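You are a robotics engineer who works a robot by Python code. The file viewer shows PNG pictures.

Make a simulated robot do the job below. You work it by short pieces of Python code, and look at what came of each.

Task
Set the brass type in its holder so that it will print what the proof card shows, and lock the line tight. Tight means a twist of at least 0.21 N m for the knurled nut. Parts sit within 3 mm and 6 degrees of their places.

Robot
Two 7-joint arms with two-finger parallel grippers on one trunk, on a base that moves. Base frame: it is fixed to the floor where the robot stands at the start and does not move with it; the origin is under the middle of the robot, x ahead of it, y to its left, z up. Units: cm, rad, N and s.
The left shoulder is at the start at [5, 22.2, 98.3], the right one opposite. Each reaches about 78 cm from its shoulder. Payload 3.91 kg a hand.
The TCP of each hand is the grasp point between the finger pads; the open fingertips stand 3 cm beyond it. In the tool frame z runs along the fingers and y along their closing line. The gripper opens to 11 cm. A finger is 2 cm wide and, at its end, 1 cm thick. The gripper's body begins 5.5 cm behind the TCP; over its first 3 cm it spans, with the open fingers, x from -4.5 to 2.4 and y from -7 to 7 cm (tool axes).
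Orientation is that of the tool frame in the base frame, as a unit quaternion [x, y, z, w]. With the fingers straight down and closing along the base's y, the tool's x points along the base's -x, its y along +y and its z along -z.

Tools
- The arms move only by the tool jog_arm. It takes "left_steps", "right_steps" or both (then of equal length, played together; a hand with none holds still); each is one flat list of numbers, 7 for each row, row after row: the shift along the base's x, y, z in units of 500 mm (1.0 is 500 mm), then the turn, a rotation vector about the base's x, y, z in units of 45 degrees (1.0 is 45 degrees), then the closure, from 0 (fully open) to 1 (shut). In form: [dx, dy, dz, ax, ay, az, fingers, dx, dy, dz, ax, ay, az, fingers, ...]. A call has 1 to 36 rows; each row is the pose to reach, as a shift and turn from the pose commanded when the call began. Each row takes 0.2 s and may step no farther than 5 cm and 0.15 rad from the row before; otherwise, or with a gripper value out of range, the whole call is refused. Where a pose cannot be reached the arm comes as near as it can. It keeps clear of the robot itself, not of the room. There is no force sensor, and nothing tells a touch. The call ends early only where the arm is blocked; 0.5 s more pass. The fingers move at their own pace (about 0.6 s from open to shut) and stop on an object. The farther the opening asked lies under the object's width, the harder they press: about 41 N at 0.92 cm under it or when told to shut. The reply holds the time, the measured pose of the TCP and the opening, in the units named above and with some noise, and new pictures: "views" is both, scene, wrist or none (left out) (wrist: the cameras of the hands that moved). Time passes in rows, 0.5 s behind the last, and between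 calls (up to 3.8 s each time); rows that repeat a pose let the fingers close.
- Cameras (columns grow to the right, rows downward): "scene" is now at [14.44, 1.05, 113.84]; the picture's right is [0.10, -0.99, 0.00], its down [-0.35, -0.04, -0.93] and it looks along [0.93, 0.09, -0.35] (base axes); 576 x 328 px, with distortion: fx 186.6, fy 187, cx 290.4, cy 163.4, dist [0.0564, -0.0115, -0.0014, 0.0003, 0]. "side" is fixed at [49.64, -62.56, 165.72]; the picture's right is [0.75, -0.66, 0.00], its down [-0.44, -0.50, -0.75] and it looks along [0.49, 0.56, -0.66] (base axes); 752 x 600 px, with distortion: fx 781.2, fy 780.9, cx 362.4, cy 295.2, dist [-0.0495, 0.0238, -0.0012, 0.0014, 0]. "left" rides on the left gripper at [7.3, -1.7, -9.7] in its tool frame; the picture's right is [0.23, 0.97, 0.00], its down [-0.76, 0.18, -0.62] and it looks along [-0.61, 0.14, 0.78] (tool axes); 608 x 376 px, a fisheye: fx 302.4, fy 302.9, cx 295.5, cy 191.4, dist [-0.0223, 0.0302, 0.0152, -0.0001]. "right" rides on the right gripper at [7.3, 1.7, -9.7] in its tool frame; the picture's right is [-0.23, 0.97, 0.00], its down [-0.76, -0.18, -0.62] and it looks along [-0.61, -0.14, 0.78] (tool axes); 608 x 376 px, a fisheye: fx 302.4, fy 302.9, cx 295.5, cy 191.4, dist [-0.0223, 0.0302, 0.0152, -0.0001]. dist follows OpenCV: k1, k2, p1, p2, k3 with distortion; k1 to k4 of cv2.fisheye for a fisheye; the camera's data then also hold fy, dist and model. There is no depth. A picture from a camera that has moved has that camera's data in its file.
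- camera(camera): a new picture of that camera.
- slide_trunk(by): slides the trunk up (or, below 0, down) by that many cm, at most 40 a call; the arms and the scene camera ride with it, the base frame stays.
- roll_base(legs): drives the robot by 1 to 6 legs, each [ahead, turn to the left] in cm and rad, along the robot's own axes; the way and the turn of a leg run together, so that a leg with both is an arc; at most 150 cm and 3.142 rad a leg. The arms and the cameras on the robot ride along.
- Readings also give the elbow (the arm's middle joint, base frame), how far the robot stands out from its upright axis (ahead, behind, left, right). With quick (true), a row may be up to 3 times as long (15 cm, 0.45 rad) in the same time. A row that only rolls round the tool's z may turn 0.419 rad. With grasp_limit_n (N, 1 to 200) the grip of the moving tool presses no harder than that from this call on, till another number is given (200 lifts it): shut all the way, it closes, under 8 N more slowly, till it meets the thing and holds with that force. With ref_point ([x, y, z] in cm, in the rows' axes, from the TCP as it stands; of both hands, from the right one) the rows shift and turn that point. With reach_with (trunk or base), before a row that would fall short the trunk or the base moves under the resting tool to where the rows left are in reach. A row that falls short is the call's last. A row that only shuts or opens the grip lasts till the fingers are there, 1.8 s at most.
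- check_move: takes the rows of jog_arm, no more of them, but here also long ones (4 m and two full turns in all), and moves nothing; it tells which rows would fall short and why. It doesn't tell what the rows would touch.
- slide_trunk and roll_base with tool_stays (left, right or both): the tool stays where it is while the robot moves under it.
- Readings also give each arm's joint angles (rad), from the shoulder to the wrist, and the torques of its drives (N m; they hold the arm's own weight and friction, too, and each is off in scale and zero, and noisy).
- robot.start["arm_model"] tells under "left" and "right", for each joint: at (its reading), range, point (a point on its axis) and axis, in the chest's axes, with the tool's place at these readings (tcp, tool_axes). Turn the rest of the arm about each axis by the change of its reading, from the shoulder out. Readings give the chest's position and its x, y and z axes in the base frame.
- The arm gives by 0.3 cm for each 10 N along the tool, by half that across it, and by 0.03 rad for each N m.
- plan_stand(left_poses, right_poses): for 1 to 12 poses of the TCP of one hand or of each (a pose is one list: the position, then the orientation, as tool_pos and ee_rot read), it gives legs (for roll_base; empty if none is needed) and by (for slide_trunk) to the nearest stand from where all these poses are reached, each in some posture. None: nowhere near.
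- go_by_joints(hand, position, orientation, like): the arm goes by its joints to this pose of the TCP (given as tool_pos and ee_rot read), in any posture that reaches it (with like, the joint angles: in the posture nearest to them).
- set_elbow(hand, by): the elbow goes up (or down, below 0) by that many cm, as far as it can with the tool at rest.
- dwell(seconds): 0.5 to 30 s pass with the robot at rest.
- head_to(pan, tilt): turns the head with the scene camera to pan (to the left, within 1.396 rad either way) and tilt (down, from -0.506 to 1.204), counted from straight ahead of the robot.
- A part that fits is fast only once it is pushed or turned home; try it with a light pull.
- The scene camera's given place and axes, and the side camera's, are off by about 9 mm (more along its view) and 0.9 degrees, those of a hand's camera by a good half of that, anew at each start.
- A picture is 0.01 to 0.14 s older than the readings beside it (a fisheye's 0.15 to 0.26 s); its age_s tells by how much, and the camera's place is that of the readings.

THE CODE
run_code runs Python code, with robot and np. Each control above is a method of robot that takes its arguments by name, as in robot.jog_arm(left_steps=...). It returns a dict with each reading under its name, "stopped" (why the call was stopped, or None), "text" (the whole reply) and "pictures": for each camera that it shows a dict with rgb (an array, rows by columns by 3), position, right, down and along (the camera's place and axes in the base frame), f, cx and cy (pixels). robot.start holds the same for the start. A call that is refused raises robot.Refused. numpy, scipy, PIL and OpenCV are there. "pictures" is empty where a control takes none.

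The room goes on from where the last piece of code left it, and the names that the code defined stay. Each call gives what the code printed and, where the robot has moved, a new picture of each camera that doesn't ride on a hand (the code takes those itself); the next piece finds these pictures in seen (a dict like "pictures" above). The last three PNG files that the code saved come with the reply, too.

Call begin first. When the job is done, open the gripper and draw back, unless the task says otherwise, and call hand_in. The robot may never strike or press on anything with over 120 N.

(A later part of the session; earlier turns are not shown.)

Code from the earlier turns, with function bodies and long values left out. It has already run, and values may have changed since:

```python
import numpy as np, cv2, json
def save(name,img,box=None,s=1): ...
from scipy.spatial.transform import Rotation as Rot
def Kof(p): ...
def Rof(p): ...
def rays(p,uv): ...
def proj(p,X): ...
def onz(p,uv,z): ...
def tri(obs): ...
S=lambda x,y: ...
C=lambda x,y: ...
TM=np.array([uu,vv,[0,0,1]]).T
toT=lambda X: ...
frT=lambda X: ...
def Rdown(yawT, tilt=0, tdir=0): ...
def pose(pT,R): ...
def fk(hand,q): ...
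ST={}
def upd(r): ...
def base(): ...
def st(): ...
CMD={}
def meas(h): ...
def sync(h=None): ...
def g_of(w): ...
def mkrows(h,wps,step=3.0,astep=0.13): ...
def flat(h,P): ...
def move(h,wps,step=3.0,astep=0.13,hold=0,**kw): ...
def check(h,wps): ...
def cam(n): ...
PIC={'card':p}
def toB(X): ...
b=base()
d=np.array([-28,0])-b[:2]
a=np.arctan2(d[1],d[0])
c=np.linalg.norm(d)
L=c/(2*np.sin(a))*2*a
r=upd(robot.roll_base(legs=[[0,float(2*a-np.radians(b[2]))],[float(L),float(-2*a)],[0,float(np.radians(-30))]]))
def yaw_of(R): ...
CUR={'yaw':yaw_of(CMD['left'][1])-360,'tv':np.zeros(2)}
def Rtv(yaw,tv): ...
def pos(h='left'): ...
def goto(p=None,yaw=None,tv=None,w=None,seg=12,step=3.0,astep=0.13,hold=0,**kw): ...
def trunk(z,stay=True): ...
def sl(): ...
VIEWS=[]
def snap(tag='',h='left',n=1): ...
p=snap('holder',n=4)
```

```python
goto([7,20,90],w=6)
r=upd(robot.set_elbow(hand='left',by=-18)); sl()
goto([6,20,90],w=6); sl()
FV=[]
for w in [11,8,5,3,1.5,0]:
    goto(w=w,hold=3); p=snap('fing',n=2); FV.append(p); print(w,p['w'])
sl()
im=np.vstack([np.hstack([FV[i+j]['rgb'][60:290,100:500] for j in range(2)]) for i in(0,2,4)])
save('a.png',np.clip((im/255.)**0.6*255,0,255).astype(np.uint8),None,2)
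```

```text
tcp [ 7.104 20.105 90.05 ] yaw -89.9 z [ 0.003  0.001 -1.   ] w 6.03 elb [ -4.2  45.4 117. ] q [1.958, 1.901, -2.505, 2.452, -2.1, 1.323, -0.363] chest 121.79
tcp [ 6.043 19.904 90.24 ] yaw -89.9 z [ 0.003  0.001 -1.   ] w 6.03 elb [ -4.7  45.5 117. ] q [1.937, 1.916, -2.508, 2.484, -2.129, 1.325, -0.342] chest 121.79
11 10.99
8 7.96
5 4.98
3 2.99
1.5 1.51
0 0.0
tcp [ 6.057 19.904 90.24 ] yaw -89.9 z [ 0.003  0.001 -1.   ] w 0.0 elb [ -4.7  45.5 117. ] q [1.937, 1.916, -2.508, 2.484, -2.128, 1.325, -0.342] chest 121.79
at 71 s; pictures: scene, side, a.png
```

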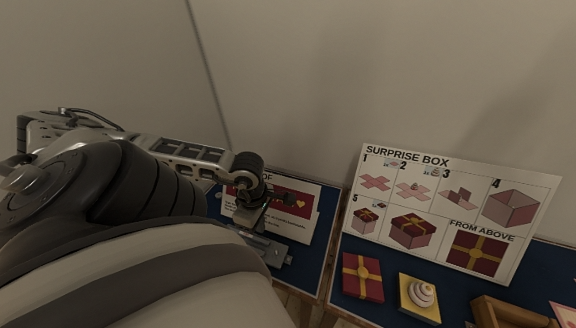

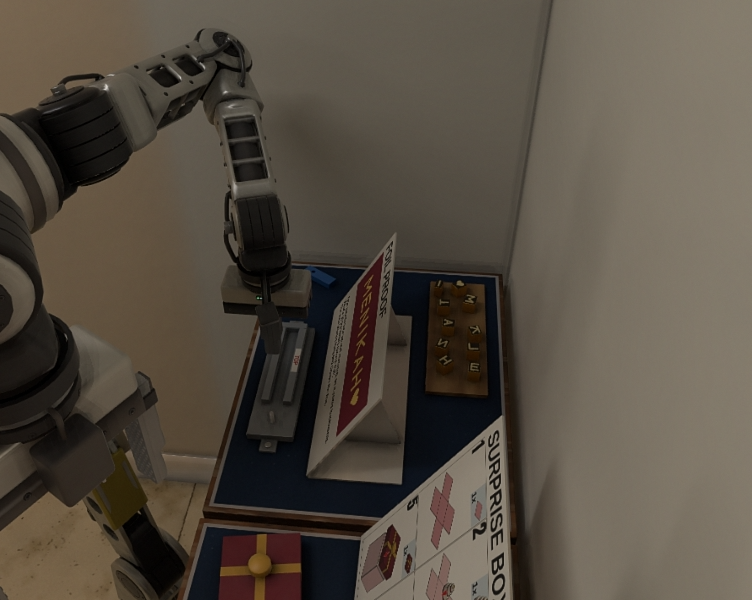

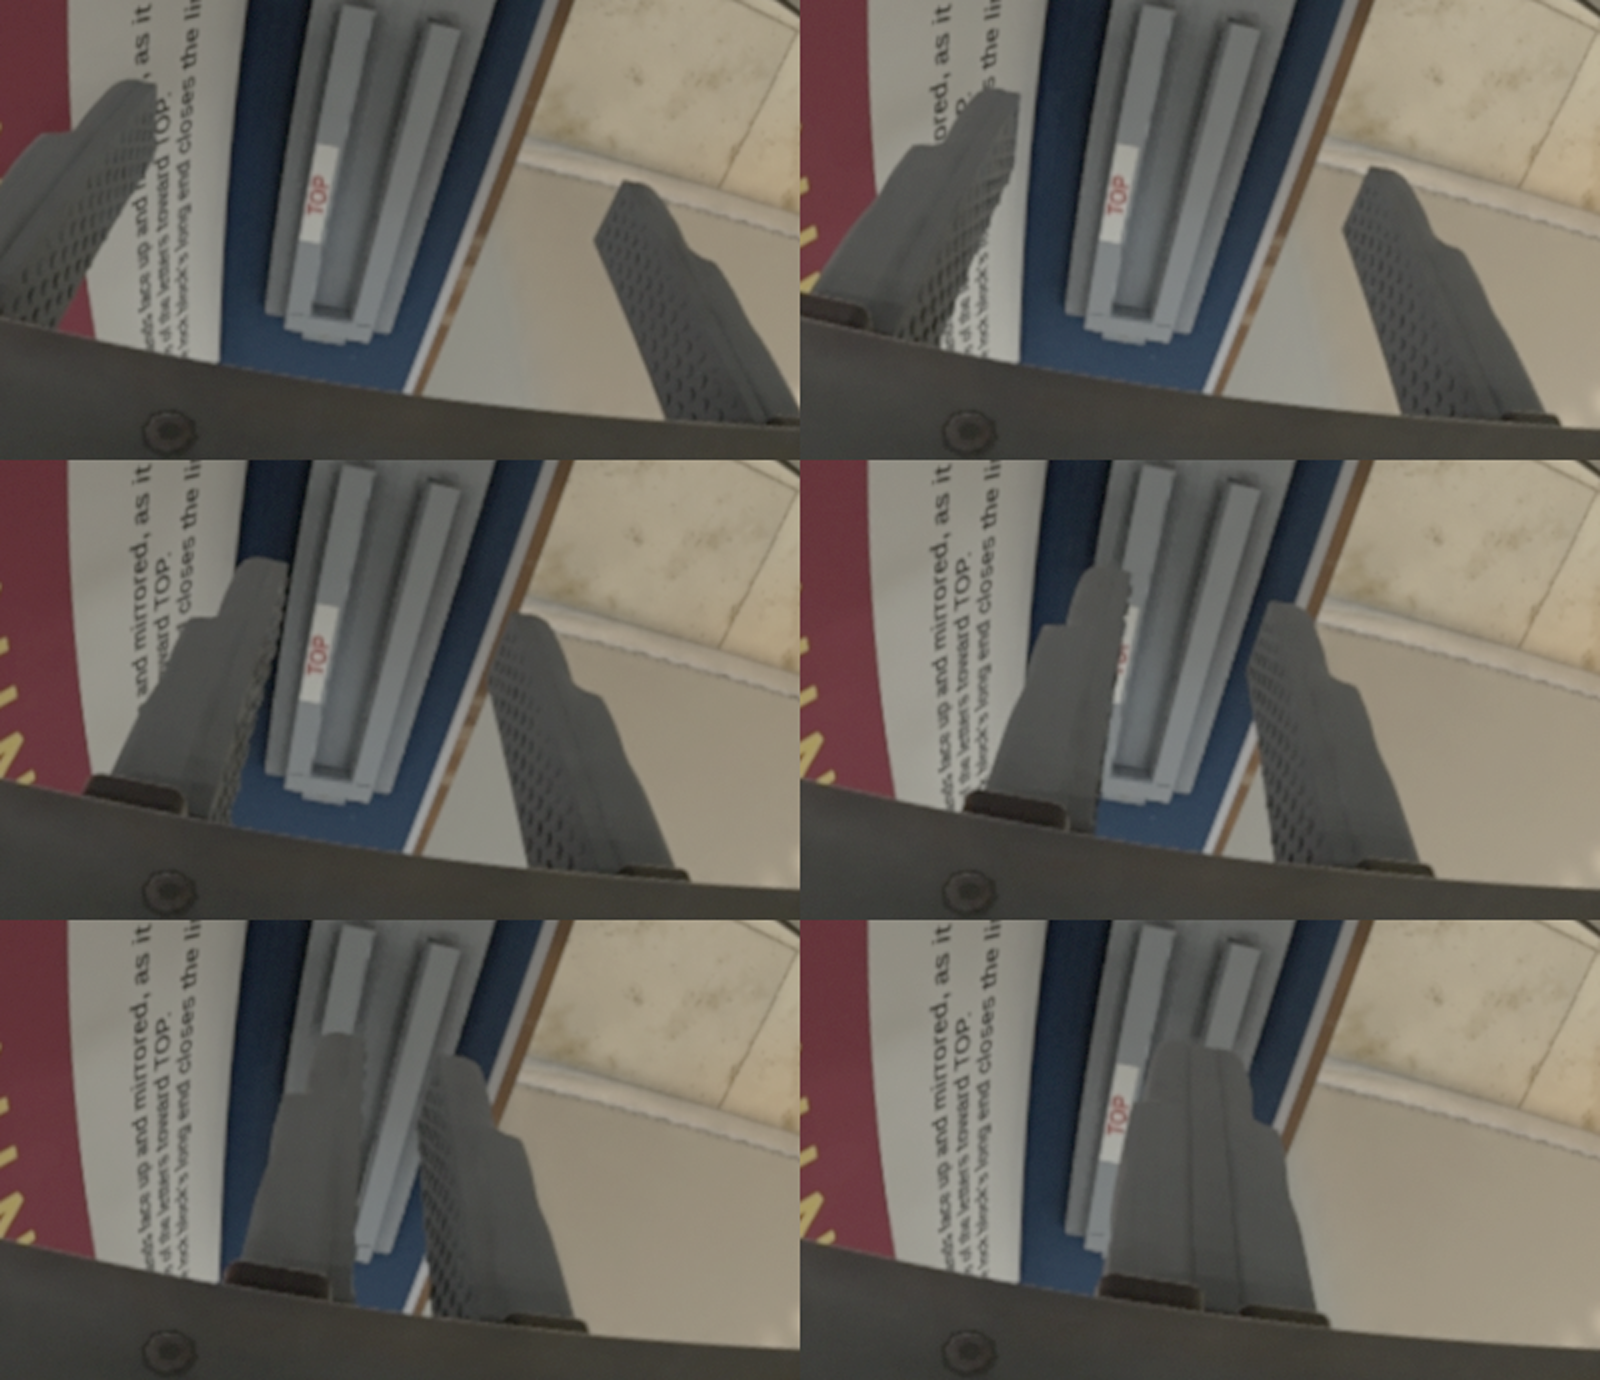

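```python
def goto(p=None,yaw=None,tv=None,w=None,seg=12,step=3.0,astep=0.13,hold=0,**kw):
    p0=pos(); p=p0 if p is None else np.array([a if a is not None else b for a,b in zip(p,p0)],float)
    y0=CUR['yaw']; yaw=y0 if yaw is None else yaw; t0=CUR['tv']; tv=t0 if tv is None else np.array(tv,float)
    n=max(1,int(np.ceil(np.linalg.norm(p-p0)/seg)),int(np.ceil(abs(yaw-y0)/100)))
    for i in range(1,n+1):
        f=i/n; y=y0+(yaw-y0)*f; t=t0+(tv-t0)*f
        r=move('left',[(p0+(p-p0)*f,Rtv(y,t),w)],step=step,astep=astep,hold=hold if i==n else 0,**kw)
        CUR['yaw']=y; CUR['tv']=t
        if 'out of reach' in r['text'] or 'short' in r['text']:
            print(r['text']); sync('left'); CUR['yaw']+= (yaw_of(CMD['left'][1])-y+180)%360-180; raise RuntimeError('reach')
        if toT(ST['left_elbow'])[1]>47.2: st(); raise RuntimeError('elbow near wall')
    return r
CV=[FV[0],VIEWS[0]]
for pp,yw,tv in [([7,16,86],-90,(0,0)),([7,22,86],-130,(0,0)),([8,22,87],-180,(0,0)),([9,16,90],-160,(0,0)),([8,20,89],-90,(0,15)),([8,18,88],-50,(-10,0)),([7,24,88],0,(0,0)),([7,26,86],50,(0,0)),([7,28,86],90,(0,0)),([8,24,90],90,(0,-12))]:
    goto(pp,yaw=yw,tv=tv,w=11); CV.append(snap('cal',n=2)); sl()
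def gam(im,g=0.6): return np.clip((np.asarray(im)/255.)**g*255,0,255).astype(np.uint8)
im=np.vstack([np.hstack([CV[i+j]['rgb'][:280] for j in range(3)]) for i in(0,3,6,9)])
save('a.png',gam(im),None,1)
```

```text
tcp [ 7.009 15.905 86.   ] yaw -89.7 z [ 0.001  0.004 -1.   ] w 10.97 elb [  6.4  39.7 121. ] q [1.751, 1.447, -2.559, 2.367, -2.203, 1.025, 0.054] chest 121.82
tcp [ 7.013 21.842 85.98 ] yaw -129.9 z [ 0.001  0.001 -1.   ] w 10.97 elb [ -0.3  44.1 122.1] q [1.443, 1.731, -2.265, 2.334, -2.197, 0.998, -0.955] chest 122.48
tcp [ 8.025 21.829 87.03 ] yaw -180.0 z [ 0.003 -0.001 -1.   ] w 10.97 elb [ -0.4  44.3 122. ] q [1.337, 1.735, -2.108, 2.33, -2.133, 1.011, -1.864] chest 122.48
tcp [ 8.913 15.882 90.01 ] yaw -160.0 z [ 0.006 -0.001 -1.   ] w 10.97 elb [  4.2  41.7 121.5] q [1.403, 1.557, -2.019, 2.384, -2.051, 1.164, -1.333] chest 122.48
tcp [ 8.087 19.942 89.12 ] yaw -90.2 z [ 0.004  0.259 -0.966] w 10.97 elb [  5.9  40.6 120.4] q [1.286, 1.496, -1.972, 2.377, -2.128, 1.396, -0.03] chest 122.48
tcp [ 8.082 17.926 88.03 ] yaw -50.4 z [-0.173  0.006 -0.985] w 10.97 elb [  3.8  41.9 121.1] q [1.246, 1.562, -1.908, 2.258, -1.847, 1.129, 0.387] chest 122.48
tcp [ 7.037 23.909 88.22 ] yaw 0.2 z [-0.002 -0.001 -1.   ] w 10.97 elb [ -2.8  45.3 123.8] q [1.251, 1.834, -2.039, 2.36, -2.122, 0.988, 1.204] chest 122.87
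tcp [ 7.118 25.964 86.28 ] yaw 49.9 z [-0.001 -0.001 -1.   ] w 10.97 elb [ -3.9  45.4 123.5] q [1.267, 1.862, -2.108, 2.299, -2.135, 0.916, 2.007] chest 122.31
tcp [ 7.158 27.989 86.14 ] yaw 90.0 z [ 0.001 -0.003 -1.   ] w 10.97 elb [ -6.4  46.3 123.4] q [1.382, 1.937, -2.21, 2.258, -2.108, 0.92, 2.581] chest 122.83
tcp [ 8.003 23.994 90.08 ] yaw 90.0 z [ 0.003 -0.209 -0.978] w 10.97 elb [ -8.3  46.3 123.5] q [1.408, 2.016, -2.075, 2.313, -1.834, 0.892, 2.402] chest 122.83
at 96 s; pictures: scene, side, a.png
```

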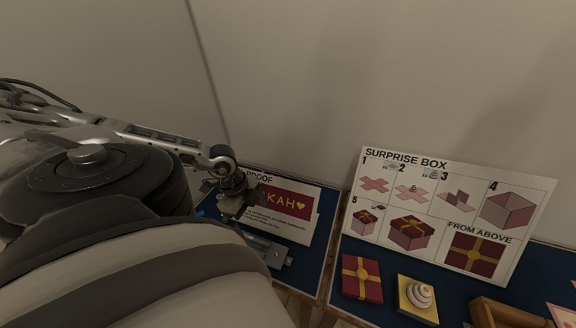

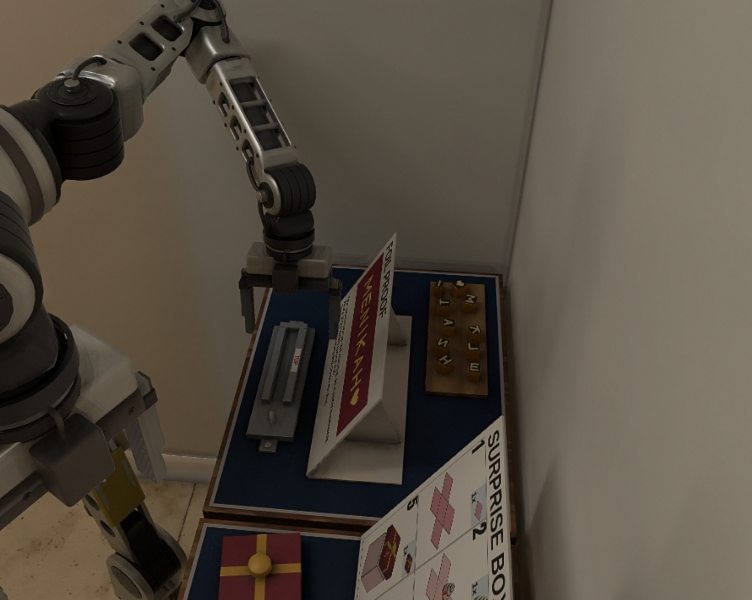

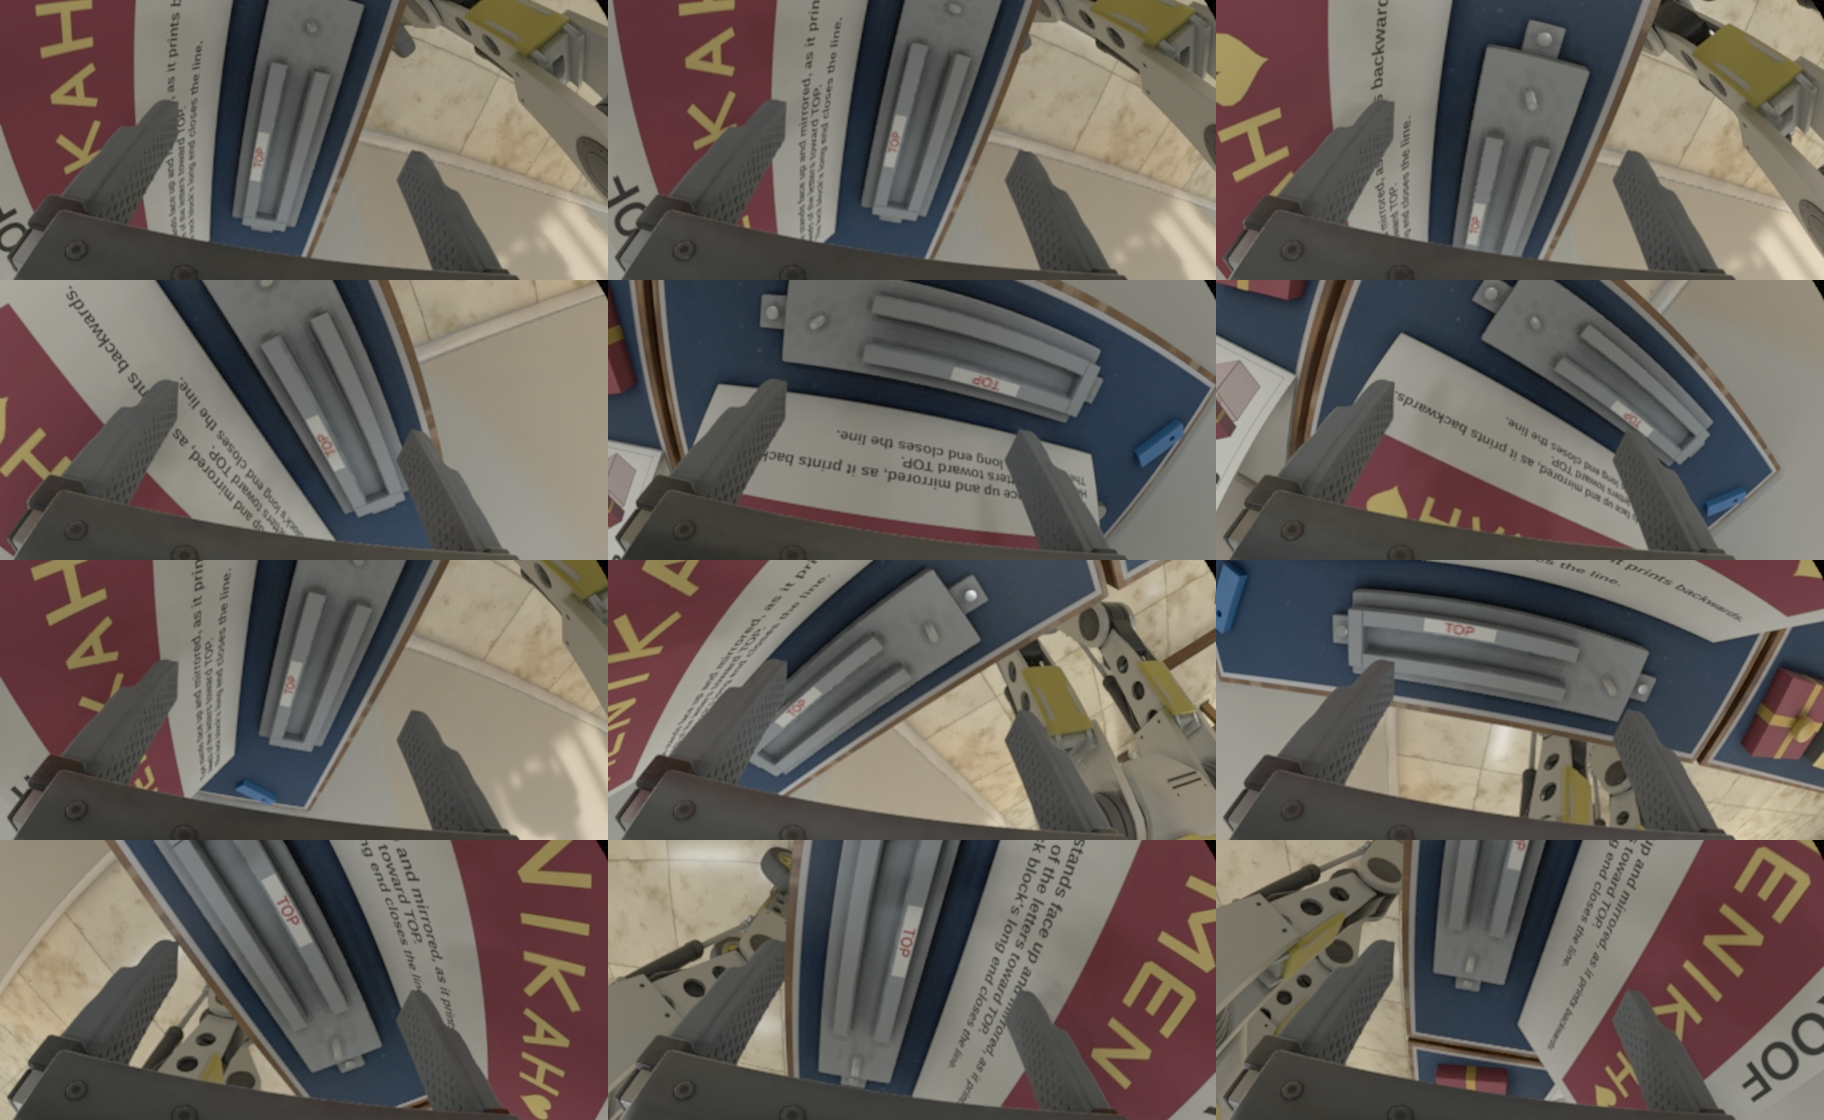

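```python
CAL={'left':np.zeros(6),'right':np.zeros(6)}
def cp(p,cal=None):
    # corrected camera pose in table frame
    c=CAL.get(p.get('hand'),np.zeros(6)) if cal is None else cal
    if 'allCP' in p:
        if '_R0' not in p: p['_R0']=Rot.from_matrix(p['allCR']).mean().as_matrix(); p['_t0']=p['allCP'].mean(0)
        R0,t0=p['_R0'],p['_t0']
    else: R0,t0=Rof(p),p['position']
    R=TM.T@R0@Rot.from_rotvec(c[3:6]).as_matrix(); t=toT(t0+R0@c[:3])
    if 'adj' in p and cal is None:
        a=p['adj']; R=Rot.from_rotvec(a[3:]).as_matrix()@R; t=t+a[:3]
    return R,t
def pc(p,c):
    if p['model']=='fisheye':
        r=np.hypot(c[:,0],c[:,1]); th=np.arctan2(r,c[:,2]); k=p['dist']
        td=th*(1+k[0]*th**2+k[1]*th**4+k[2]*th**6+k[3]*th**8); s=td/np.maximum(r,1e-9)
        return np.c_[p['f']*c[:,0]*s+p['cx'],p['fy']*c[:,1]*s+p['cy']]
    x=c[:,0]/c[:,2];y=c[:,1]/c[:,2];r2=x*x+y*y;k1,k2,p1,p2,k3=p['dist'];d=1+k1*r2+k2*r2**2+k3*r2**3
    return np.c_[p['f']*(x*d+2*p1*x*y+p2*(r2+2*x*x))+p['cx'],p['fy']*(y*d+p1*(r2+2*y*y)+2*p2*x*y)+p['cy']]
def PJ(p,X,cal=None):
    R,t=cp(p,cal); return pc(p,(np.array(X,float).reshape(-1,3)-t)@R)
def crays(p,uv):
    uv=np.array(uv,float).reshape(-1,1,2)
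    n=(cv2.fisheye.undistortPoints if p['model']=='fisheye' else cv2.undistortPoints)(uv,Kof(p),np.array(p['dist'],float)).reshape(-1,2)
    d=np.c_[n,np.ones(len(n))]; return d/np.linalg.norm(d,axis=1)[:,None]
def ONZ(p,uv,z):
    R,t=cp(p); d=crays(p,uv)@R.T; return t+d*((z-t[2])/d[:,2])[:,None]
def TRI(obs):
    A=np.zeros((3,3));b=np.zeros(3);L=[]
    for p,uv in obs:
        R,t=cp(p); d=R@crays(p,uv)[0]; M=np.eye(3)-np.outer(d,d); A+=M; b+=M@t; L.append((M,t))
    X=np.linalg.solve(A,b); return X,[round(float(np.linalg.norm(M@(X-o))),3) for M,o in L]
def planeimg(p,o,ex,ey,W,H,img=None):
    jj,ii=np.meshgrid(np.arange(W),np.arange(H)); X=np.array(o)+jj.reshape(-1,1)*np.array(ex)+ii.reshape(-1,1)*np.array(ey)
    uv=PJ(p,X).astype(np.float32).reshape(H,W,2)
    return cv2.remap(p['rgb'] if img is None else img,uv[...,0],uv[...,1],cv2.INTER_CUBIC if img is None else cv2.INTER_NEAREST)
def ortho(p,u0,u1,v0,v1,z,s=40,img=None):
    # picture as seen from the robot: up=+u, left=+v ; px=(v1-v)*s, py=(u1-u)*s
    return planeimg(p,[u1,v1,z],[0,-1/s,0],[-1/s,0,0],int((v1-v0)*s),int((u1-u0)*s),img)
ims=[ortho(p,2,12,8,37,78.2,30) for p in CV]
save('a.png',gam(np.vstack([np.hstack(ims[i:i+2]) for i in range(0,12,2)])))
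```

```text
at 96 s; pictures: a.png
```

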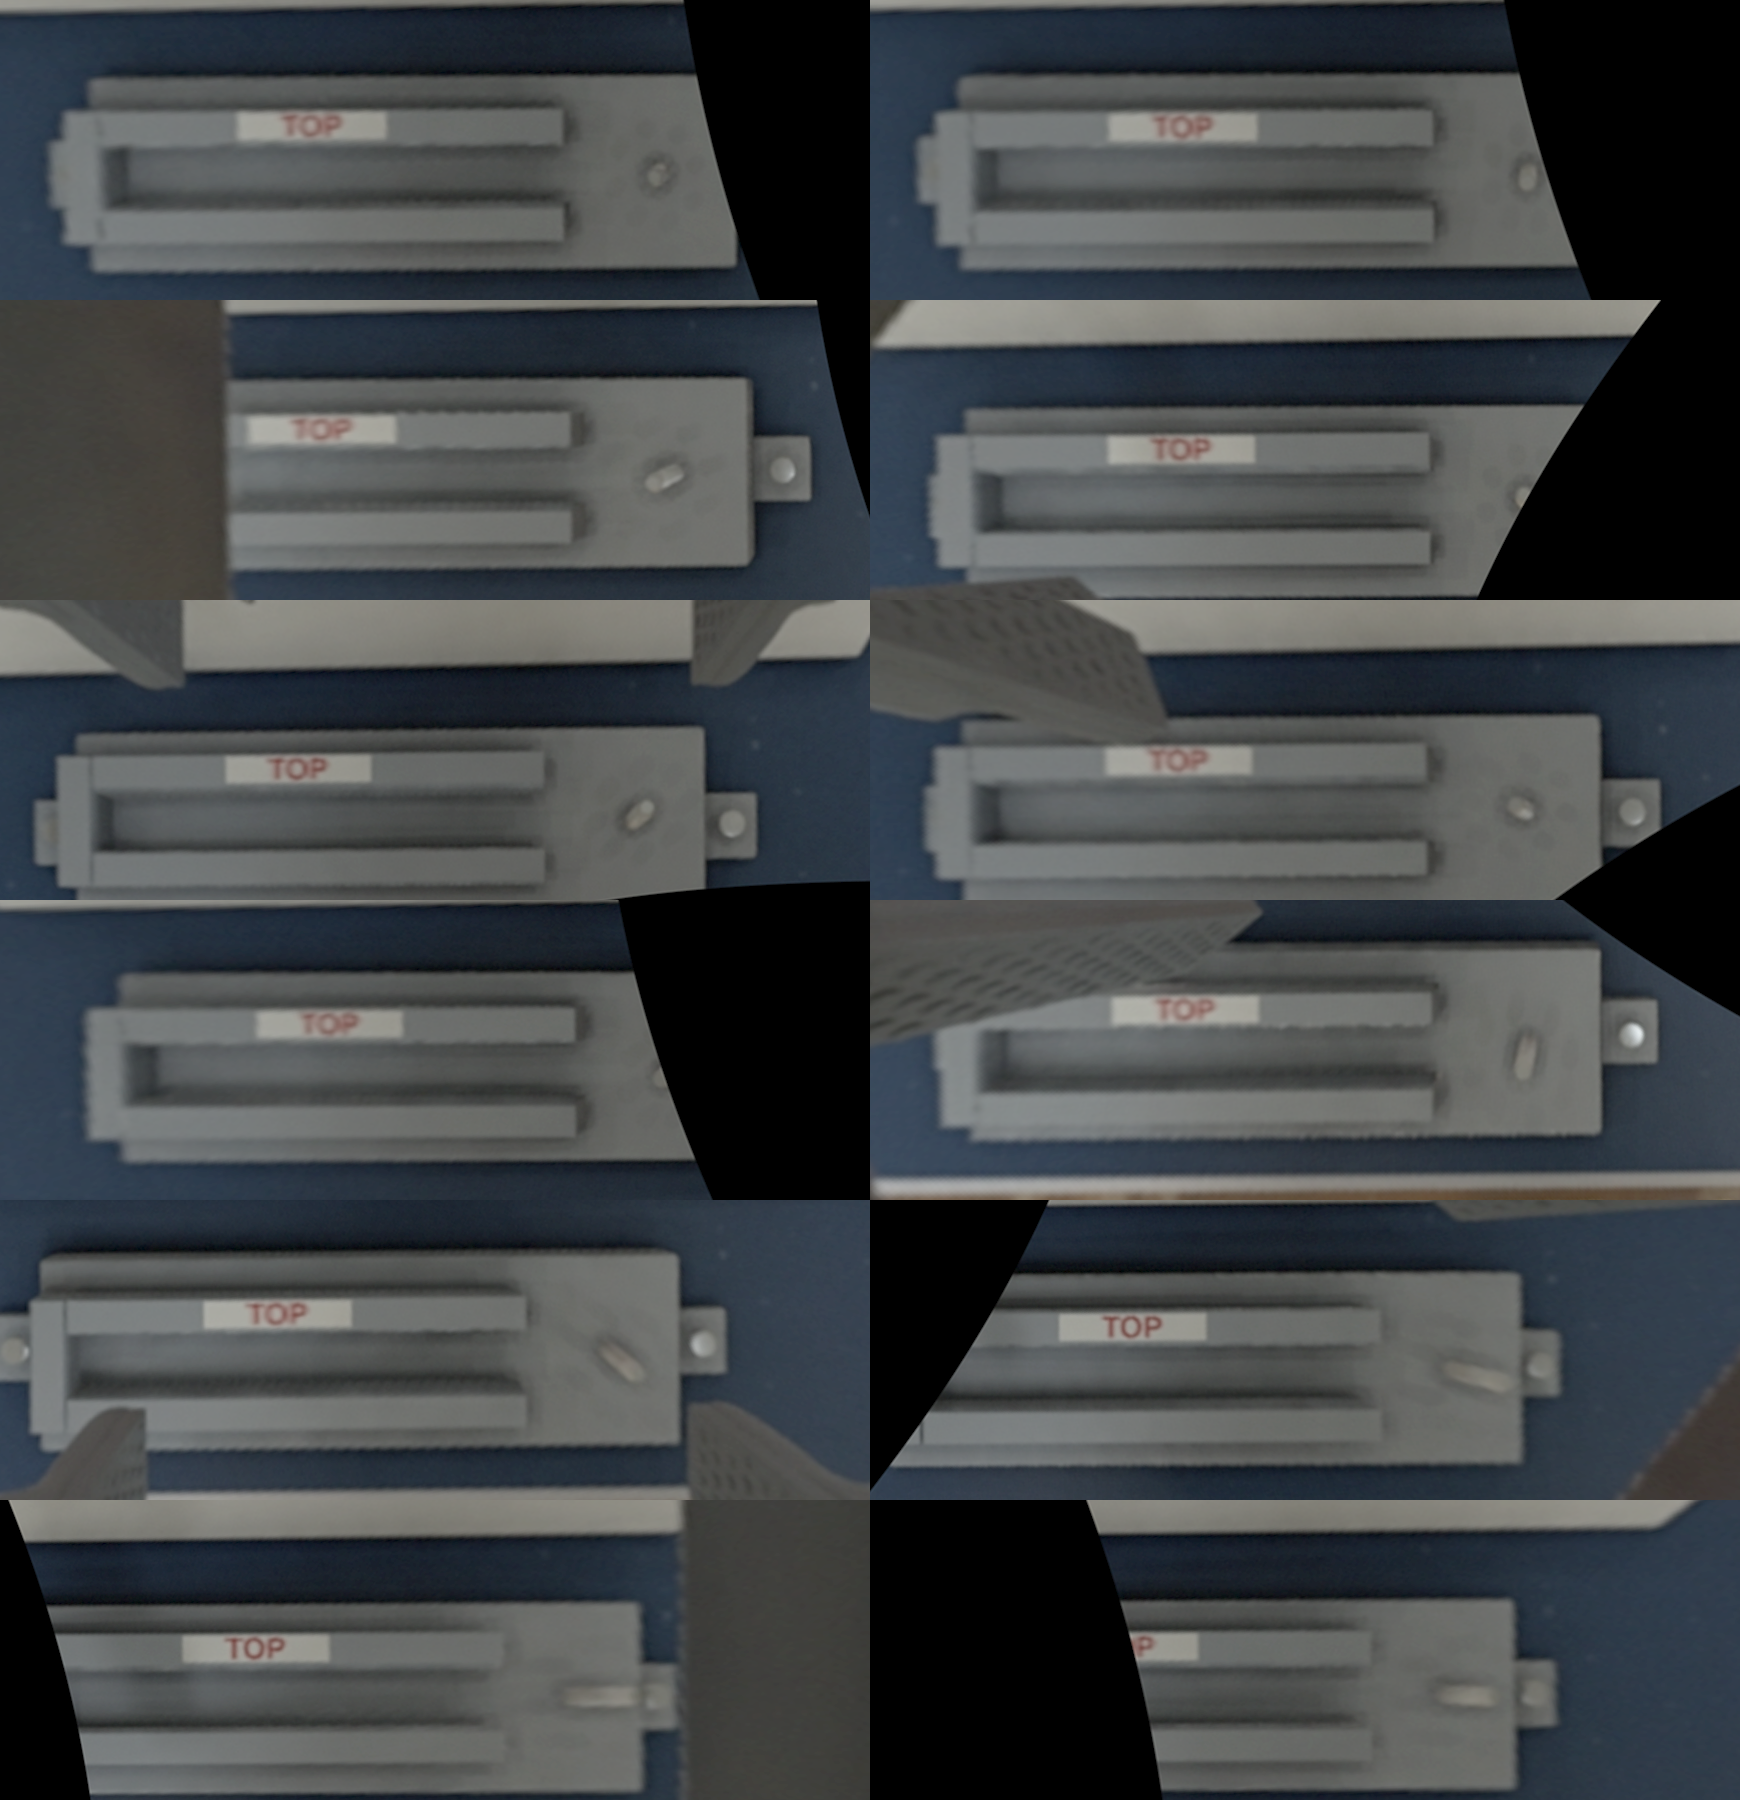

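```python
from scipy.optimize import least_squares
man=[dict(A=(237,113),B=(387,140),C=(562,108),D=(563,240),E=(64,111),F=(63,244)),
dict(A=(1109,115),B=(1258,141),C=(1433,110),D=(1434,241),E=(936,113),F=(936,246)),
dict(A=(247,417),B=(396,443),C=(570,412),D=(572,542),G=(783,469)),
dict(A=(1108,437),B=(1255,462),C=(1429,433),D=(1430,564),E=(937,437),F=(938,567)),
dict(A=(226,757),B=(371,782),C=(544,751),D=(545,882),E=(58,757),F=(58,886),G=(732,823)),
dict(A=(1106,748),B=(1252,773),C=(1426,744),D=(1427,875),E=(935,747),F=(936,877),G=(1632,811)),
dict(A=(257,1012),B=(403,1037),C=(575,1007),D=(576,1136),E=(86,1010),F=(88,1139)),
dict(A=(1112,997),B=(1259,1023),C=(1431,992),D=(1433,1122),F=(941,1127),G=(1631,1035)),
dict(A=(204,1302),B=(352,1327),C=(526,1297),D=(526,1426),E=(31,1301),F=(31,1432),G=(703,1344)),
dict(A=(1059,1314),B=(1206,1340),C=(1380,1310),D=(1381,1440),G=(1541,1365)),
dict(A=(182,1636),B=(330,1662),C=(503,1633),D=(504,1763)),
dict(B=(1198,1660),C=(1371,1631),D=(1372,1761),G=(1535,1694))]
OBS=[]
for i,m in enumerate(man):
    for k,(x,y) in m.items():
        X=[12-(y-(i//2)*300)/30,37-(x-(i%2)*870)/30,78.2]; OBS.append((i,k,PJ(CV[i],X,np.zeros(6))[0]))
def BA(V,OBS,sv=(0.05,0.002),c0=None):
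    keys=sorted(set(k for _,k,_ in OBS),key=str); ki={k:j for j,k in enumerate(keys)}
    X0=np.array([TRI([(V[i],uv) for i,kk,uv in OBS if kk==k])[0] for k in keys]); n=len(V)
    byv=[([ki[k] for i,k,uv in OBS if i==j],np.array([uv for i,k,uv in OBS if i==j])) for j in range(n)]
    def res(x):
        c=x[:6]; A=x[6:6+6*n].reshape(n,6); X=x[6+6*n:].reshape(-1,3); out=[c[:3]/0.6,c[3:]/0.012,(A[:,:3]/sv[0]).ravel(),(A[:,3:]/sv[1]).ravel()]
        for j in range(n):
            if not byv[j][0]: continue
            R,t=cp(V[j],c); R=Rot.from_rotvec(A[j,3:]).as_matrix()@R; t=t+A[j,:3]
            out.append(((pc(V[j],(X[byv[j][0]]-t)@R)-byv[j][1])/0.4).ravel())
        return np.concatenate(out)
    s=least_squares(res,np.r_[CAL[V[0]['hand']],np.zeros(6*n),X0.ravel()],loss='soft_l1',x_scale='jac',max_nfev=40)
    cov=np.linalg.inv(s.jac.T@s.jac); x=s.x
    print('cal',x[:3],np.degrees(x[3:6]),'sd',np.sqrt(np.diag(cov))[:3],np.degrees(np.sqrt(np.diag(cov))[3:6]),'rms px',0.4*np.sqrt(np.mean(s.fun[6+6*n:]**2)))
    return x[:6],x[6:6+6*n].reshape(n,6),dict(zip(keys,x[6+6*n:].reshape(-1,3)))
c,A,PTS=BA(CV,OBS); CAL['left']=c
print(np.c_[A[:,:3],np.degrees(A[:,3:])]); print(PTS)
ims=[ortho(p,2,12,8,37,PTS['A'][2],30) for p in CV]
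save('a.png',gam(np.vstack([np.hstack(ims[i:i+2]) for i in range(0,12,2)])))
```

```text
cal [-0.151  0.356  0.944] [0.24  0.582 0.185] sd [0.072 0.171 0.193] [0.172 0.252 0.295] rms px 0.16631862450955737
[[-0.084 -0.028 -0.019 -0.118  0.104  0.054]
 [-0.029  0.007 -0.021 -0.033  0.044  0.009]
 [-0.013  0.025 -0.004  0.03   0.024 -0.024]
 [-0.008 -0.101 -0.017 -0.102  0.014 -0.   ]
 [ 0.041 -0.015  0.063  0.031 -0.085 -0.08 ]
 [ 0.033 -0.045 -0.003 -0.097 -0.061 -0.001]
 [-0.09   0.026  0.017  0.054  0.121  0.004]
 [ 0.037  0.069  0.024  0.235 -0.043 -0.107]
 [ 0.046 -0.012 -0.015 -0.004 -0.057  0.005]
 [-0.016  0.06  -0.011  0.134  0.02   0.009]
 [ 0.024 -0.004  0.007 -0.029 -0.039  0.082]
 [ 0.003  0.001  0.002 -0.016 -0.013  0.039]]
{'A': array([ 7.79 , 30.028, 77.158]), 'B': array([ 6.929, 24.987, 77.17 ]), 'C': array([ 7.983, 19.05 , 77.155]), 'D': array([ 3.504, 19.007, 77.124]), 'E': array([ 7.804, 35.91 , 77.123]), 'F': array([ 3.332, 35.882, 77.147]), 'G': array([ 5.826, 11.993, 75.606])}
at 96 s; pictures: a.png
```

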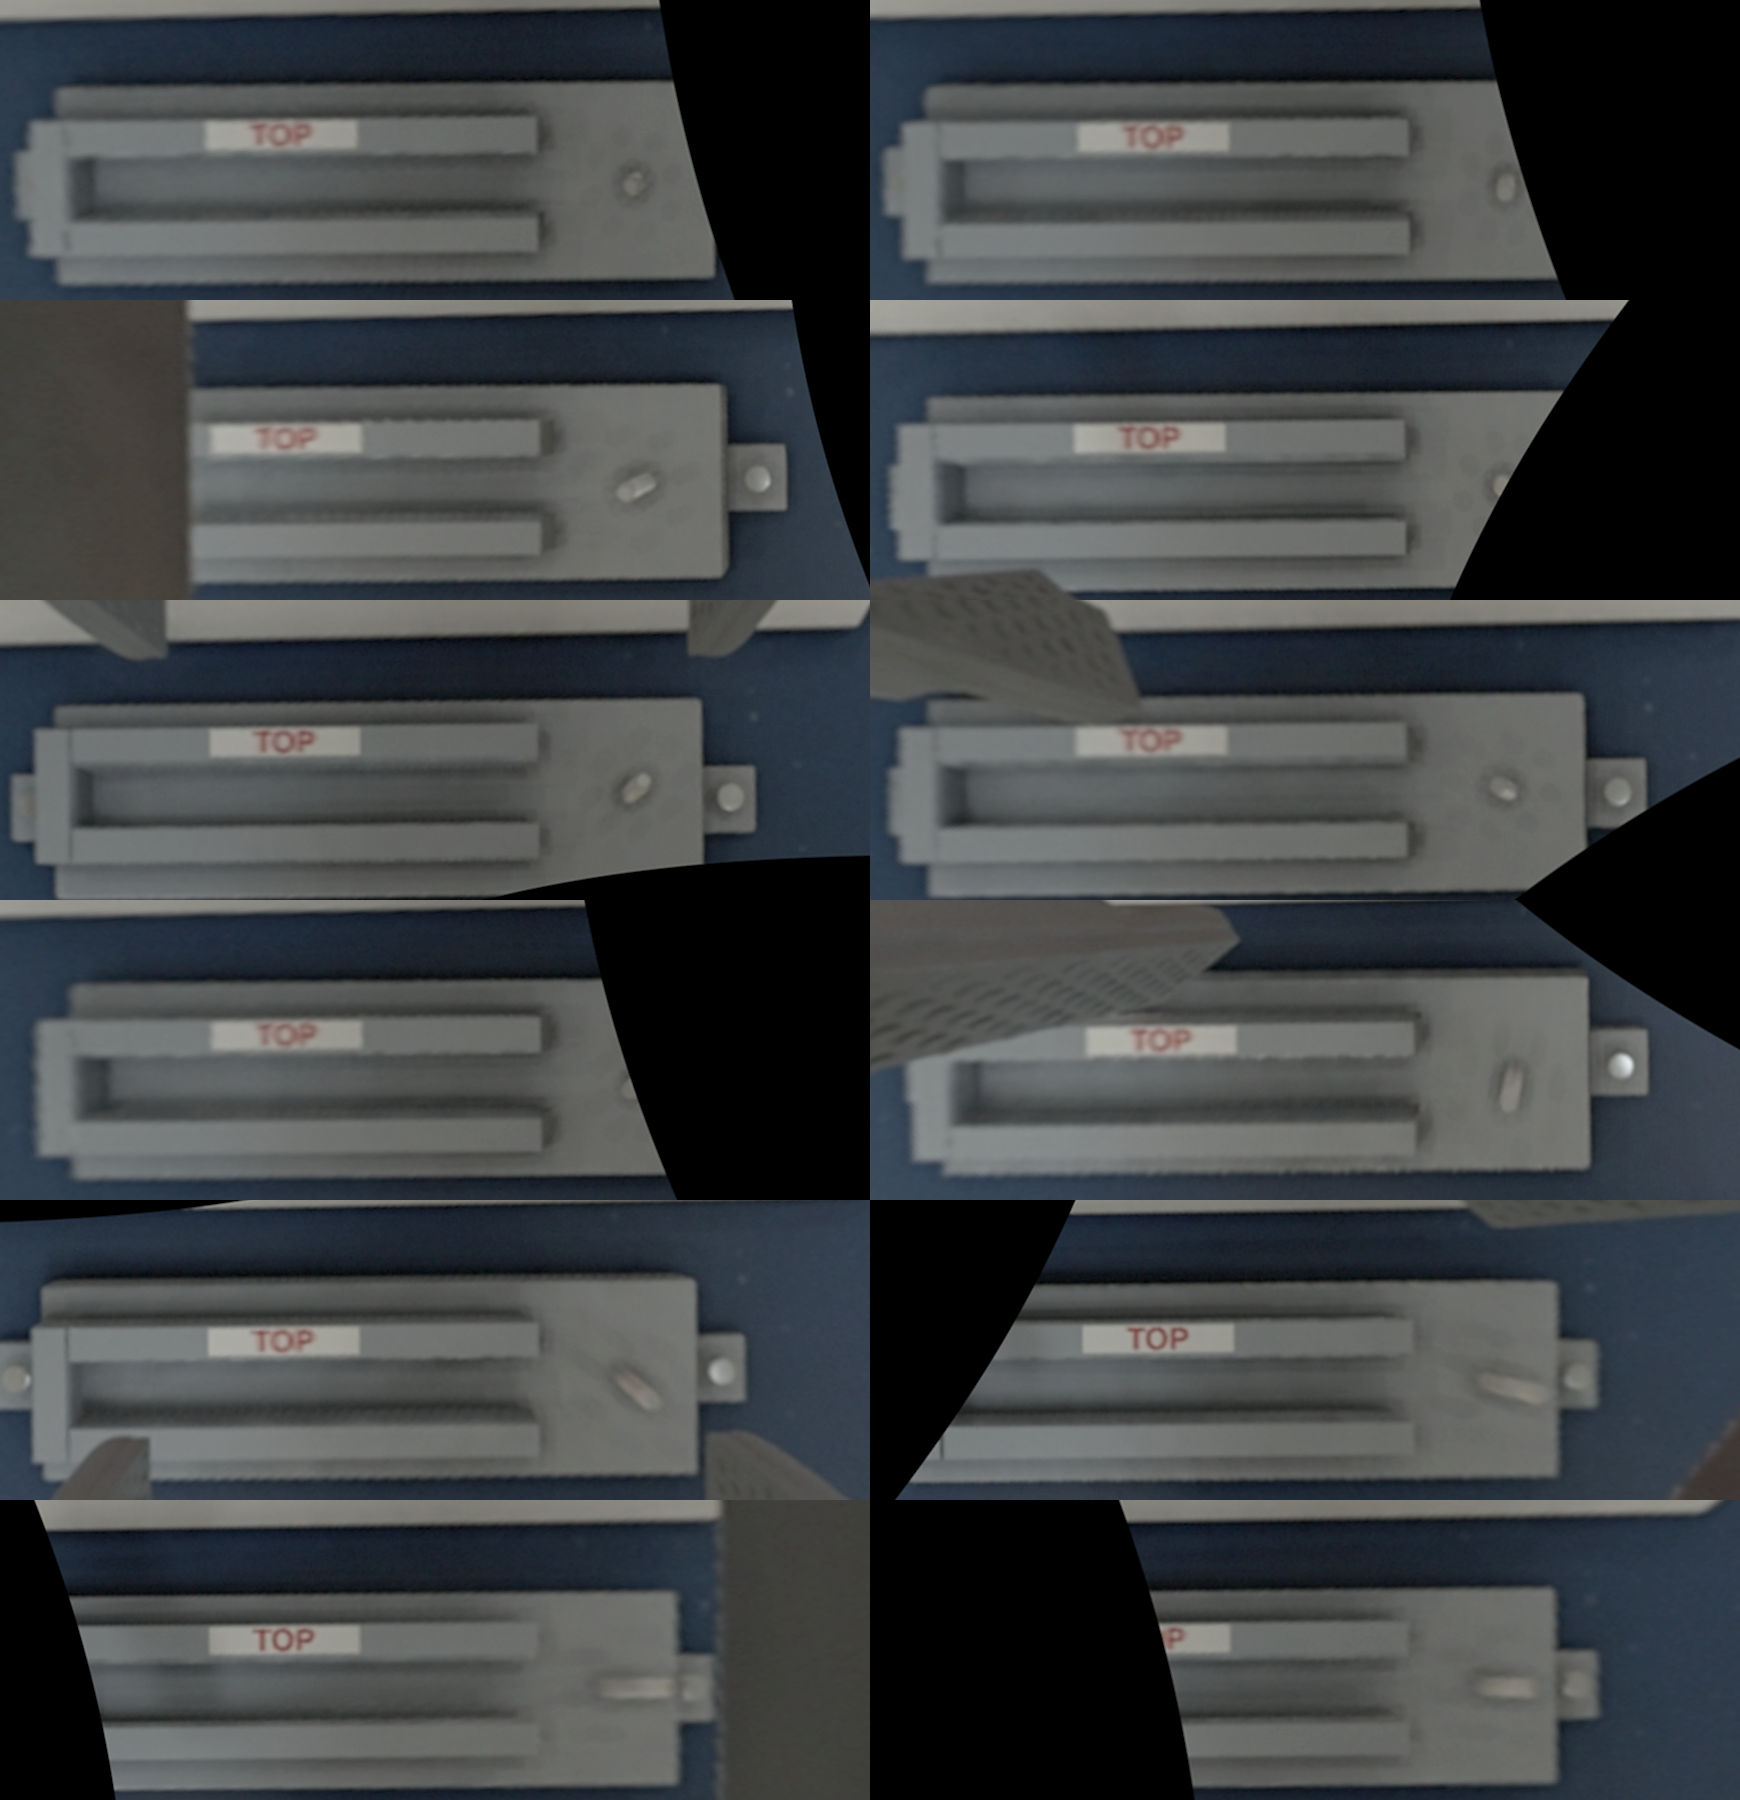

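```python
# nominal mount from tool readings
Ms=[];ts=[]
for p in CV+FV:
    cp(p); Ms.append(p['tR'].T@p['_R0']); ts.append(p['tR'].T@(p['_t0']-p['tp']))
MR={'left':Rot.from_matrix(Ms).mean().as_matrix()}; Mt={'left':np.mean(ts,0)}; print(MR,Mt,np.std(ts,0))
def tool2cam(h,X,cal=None):
    c=CAL[h] if cal is None else cal
    R=MR[h]@Rot.from_rotvec(c[3:]).as_matrix(); t=Mt[h]+MR[h]@c[:3]
    return (np.array(X,float).reshape(-1,3)-t)@R
def PT(p,X,cal=None): return pc(p,tool2cam(p['hand'],X,cal))
def toolpose(p):
    # tool pose in the table frame that goes with this picture
    R,t=cp(p); c=CAL[p['hand']]; Rm=MR[p['hand']]@Rot.from_rotvec(c[3:]).as_matrix(); tm=Mt[p['hand']]+MR[p['hand']]@c[:3]
    Rt=R@Rm.T; return Rt,t-Rt@tm
def crop(im,c,h,s):
    M=np.array([[s,0,(h-c[0])*s],[0,s,(h-c[1])*s]],float); return cv2.warpAffine(im,M,(int(2*h*s),int(2*h*s)),flags=cv2.INTER_CUBIC)
tiles=[]
for p in [CV[8],CV[4],FV[1],FV[3]]:
    for sg in(-1,1):
        X=np.array([[1,sg*p['w']/2,3],[-1,sg*p['w']/2,3]]); uv=PT(p,X); c=np.round(uv.mean(0)); t=gam(crop(p['rgb'],c,28,8)).copy()
        for q in uv: cv2.circle(t,tuple(np.round((q-c+28)*8).astype(int).tolist()),3,(255,0,0),-1)
        print(p['w'],c,uv.ravel()); tiles.append(t)
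save('a.png',np.vstack([np.hstack(tiles[:4]),np.hstack(tiles[4:])]))
```

```text
{'left': array([[ 0.228, -0.762, -0.606],
       [ 0.974,  0.177,  0.143],
       [-0.001, -0.623,  0.782]])} {'left': array([ 7.297, -1.747, -9.706])} [0.07  0.087 0.045]
10.97 [180. 119.] [180.718  99.215 178.945 137.885]
10.97 [402. 163.] [410.063 147.338 394.292 179.472]
10.97 [180. 119.] [180.718  99.215 178.945 137.885]
10.97 [402. 163.] [410.063 147.338 394.292 179.472]
7.96 [211. 124.] [212.89  104.181 208.897 142.95 ]
7.96 [376. 157.] [383.192 140.132 368.446 173.84 ]
2.99 [264. 133.] [268.174 114.041 260.27  152.172]
2.99 [328. 146.] [333.673 127.962 321.484 164.056]
at 96 s; pictures: a.png
```

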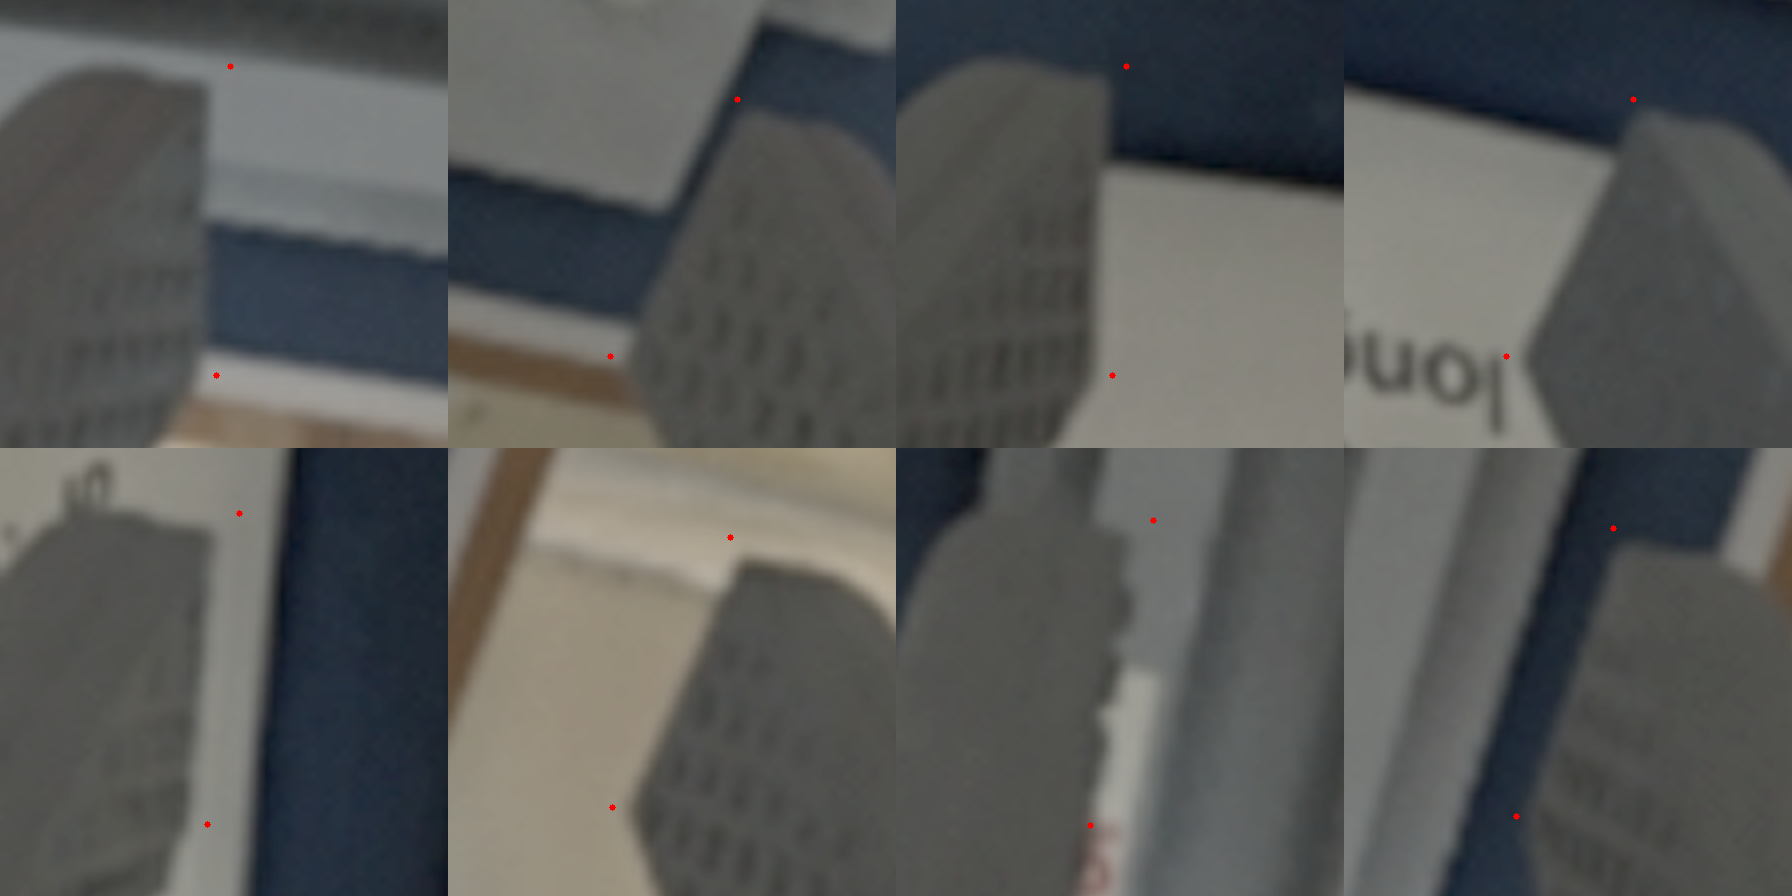

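```python
FO=[(10.97,1,-1,(178.1,101.5)),(10.97,-1,-1,(176.75,139.1)),(10.97,1,1,(410.25,148.75)),(10.97,-1,1,(396.75,180)),(7.96,1,-1,(209.9,106.5)),(7.96,-1,-1,(206.5,143.9)),(7.96,1,1,(384.6,143)),(7.96,-1,1,(371,174.5)),(2.99,1,1,(334.75,129.6))]
def BA2(V,OBS,sv=(0.07,0.002)):
    keys=sorted(set(k for _,k,_ in OBS),key=str); ki={k:j for j,k in enumerate(keys)}
    X0=np.array([TRI([(V[i],uv) for i,kk,uv in OBS if kk==k])[0] for k in keys]); n=len(V)
    byv=[([ki[k] for i,k,uv in OBS if i==j],np.array([uv for i,k,uv in OBS if i==j])) for j in range(n)]
    def res(x):
        c=x[:6]; f=x[6:9]; A=x[9:9+6*n].reshape(n,6); X=x[9+6*n:].reshape(-1,3); out=[c[:3]/0.6,c[3:]/0.012,(f-[1,0,2.97])/[.1,.08,.04],(A[:,:3]/sv[0]).ravel(),(A[:,3:]/sv[1]).ravel()]
        for j in range(n):
            R,t=cp(V[j],c); R=Rot.from_rotvec(A[j,3:]).as_matrix()@R; t=t+A[j,:3]
            out.append(((pc(V[j],(X[byv[j][0]]-t)@R)-byv[j][1])/0.3).ravel())
        F=[[sx*f[0],sy*(w/2+f[1]),f[2]] for w,sx,sy,_ in FO]
        out.append(((PT(V[0],F,c)-np.array([o[3] for o in FO]))/0.6).ravel())
        return np.concatenate(out)
    s=least_squares(res,np.r_[CAL['left'],1,0,3,np.zeros(6*n),X0.ravel()],loss='soft_l1',x_scale='jac',max_nfev=40)
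    cov=np.linalg.inv(s.jac.T@s.jac); x=s.x
    print('cal',x[:3],np.degrees(x[3:6]),x[6:9],'sd',np.sqrt(np.diag(cov))[:9],'finger res',s.fun[-18:]*0.6)
    return x[:6],x[9:9+6*n].reshape(n,6),dict(zip(keys,x[9+6*n:].reshape(-1,3)))
c,A,PTS=BA2(CV,OBS); CAL['left']=c; print(PTS); print(np.c_[A[:,:3],np.degrees(A[:,3:])])
# wall: skirting foot seen in view 6
print(ONZ(CV[1],np.array([(1170,378),(1440,470)])/2.5,0))
save('a.png',gam(CV[6]['rgb']),(150,100,450,300),5)
```

```text
cal [-0.082  0.292  0.99 ] [0.202 0.319 0.459] [0.961 0.076 2.969] sd [0.036 0.047 0.102 0.003 0.002 0.002 0.014 0.032 0.04 ] finger res [-0.201  0.159 -0.061 -0.202  1.29   0.274 -0.35   0.03   0.181 -0.084  0.221 -0.1   -0.027 -0.996 -0.563  0.028  0.085  0.536]
{'A': array([ 7.845, 30.027, 77.079]), 'B': array([ 6.951, 24.987, 77.093]), 'C': array([ 7.966, 19.04 , 77.085]), 'D': array([ 3.486, 19.026, 77.056]), 'E': array([ 7.899, 35.912, 77.046]), 'F': array([ 3.423, 35.916, 77.067]), 'G': array([ 5.764, 11.995, 75.543])}
[[-0.117 -0.027 -0.043 -0.081  0.051  0.036]
 [-0.034  0.013 -0.037 -0.033  0.021 -0.007]
 [-0.04   0.044 -0.015  0.016  0.036 -0.035]
 [ 0.004 -0.117 -0.03  -0.057 -0.003  0.004]
 [ 0.061 -0.038  0.085  0.037 -0.052 -0.082]
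 [ 0.027 -0.081  0.    -0.069 -0.022  0.02 ]
 [-0.1    0.024  0.019  0.021  0.062 -0.021]
 [ 0.045  0.105  0.05   0.179 -0.027 -0.087]
 [ 0.069 -0.007 -0.012  0.002 -0.02  -0.004]
 [-0.012  0.079 -0.012  0.089  0.005  0.031]
 [ 0.05  -0.009  0.015 -0.035 -0.038  0.113]
 [-0.009  0.004  0.007 -0.026 -0.003  0.053]]
[[ -76.038   54.155    0.   ]
 [-169.87    52.893    0.   ]]
at 96 s; pictures: a.png
```

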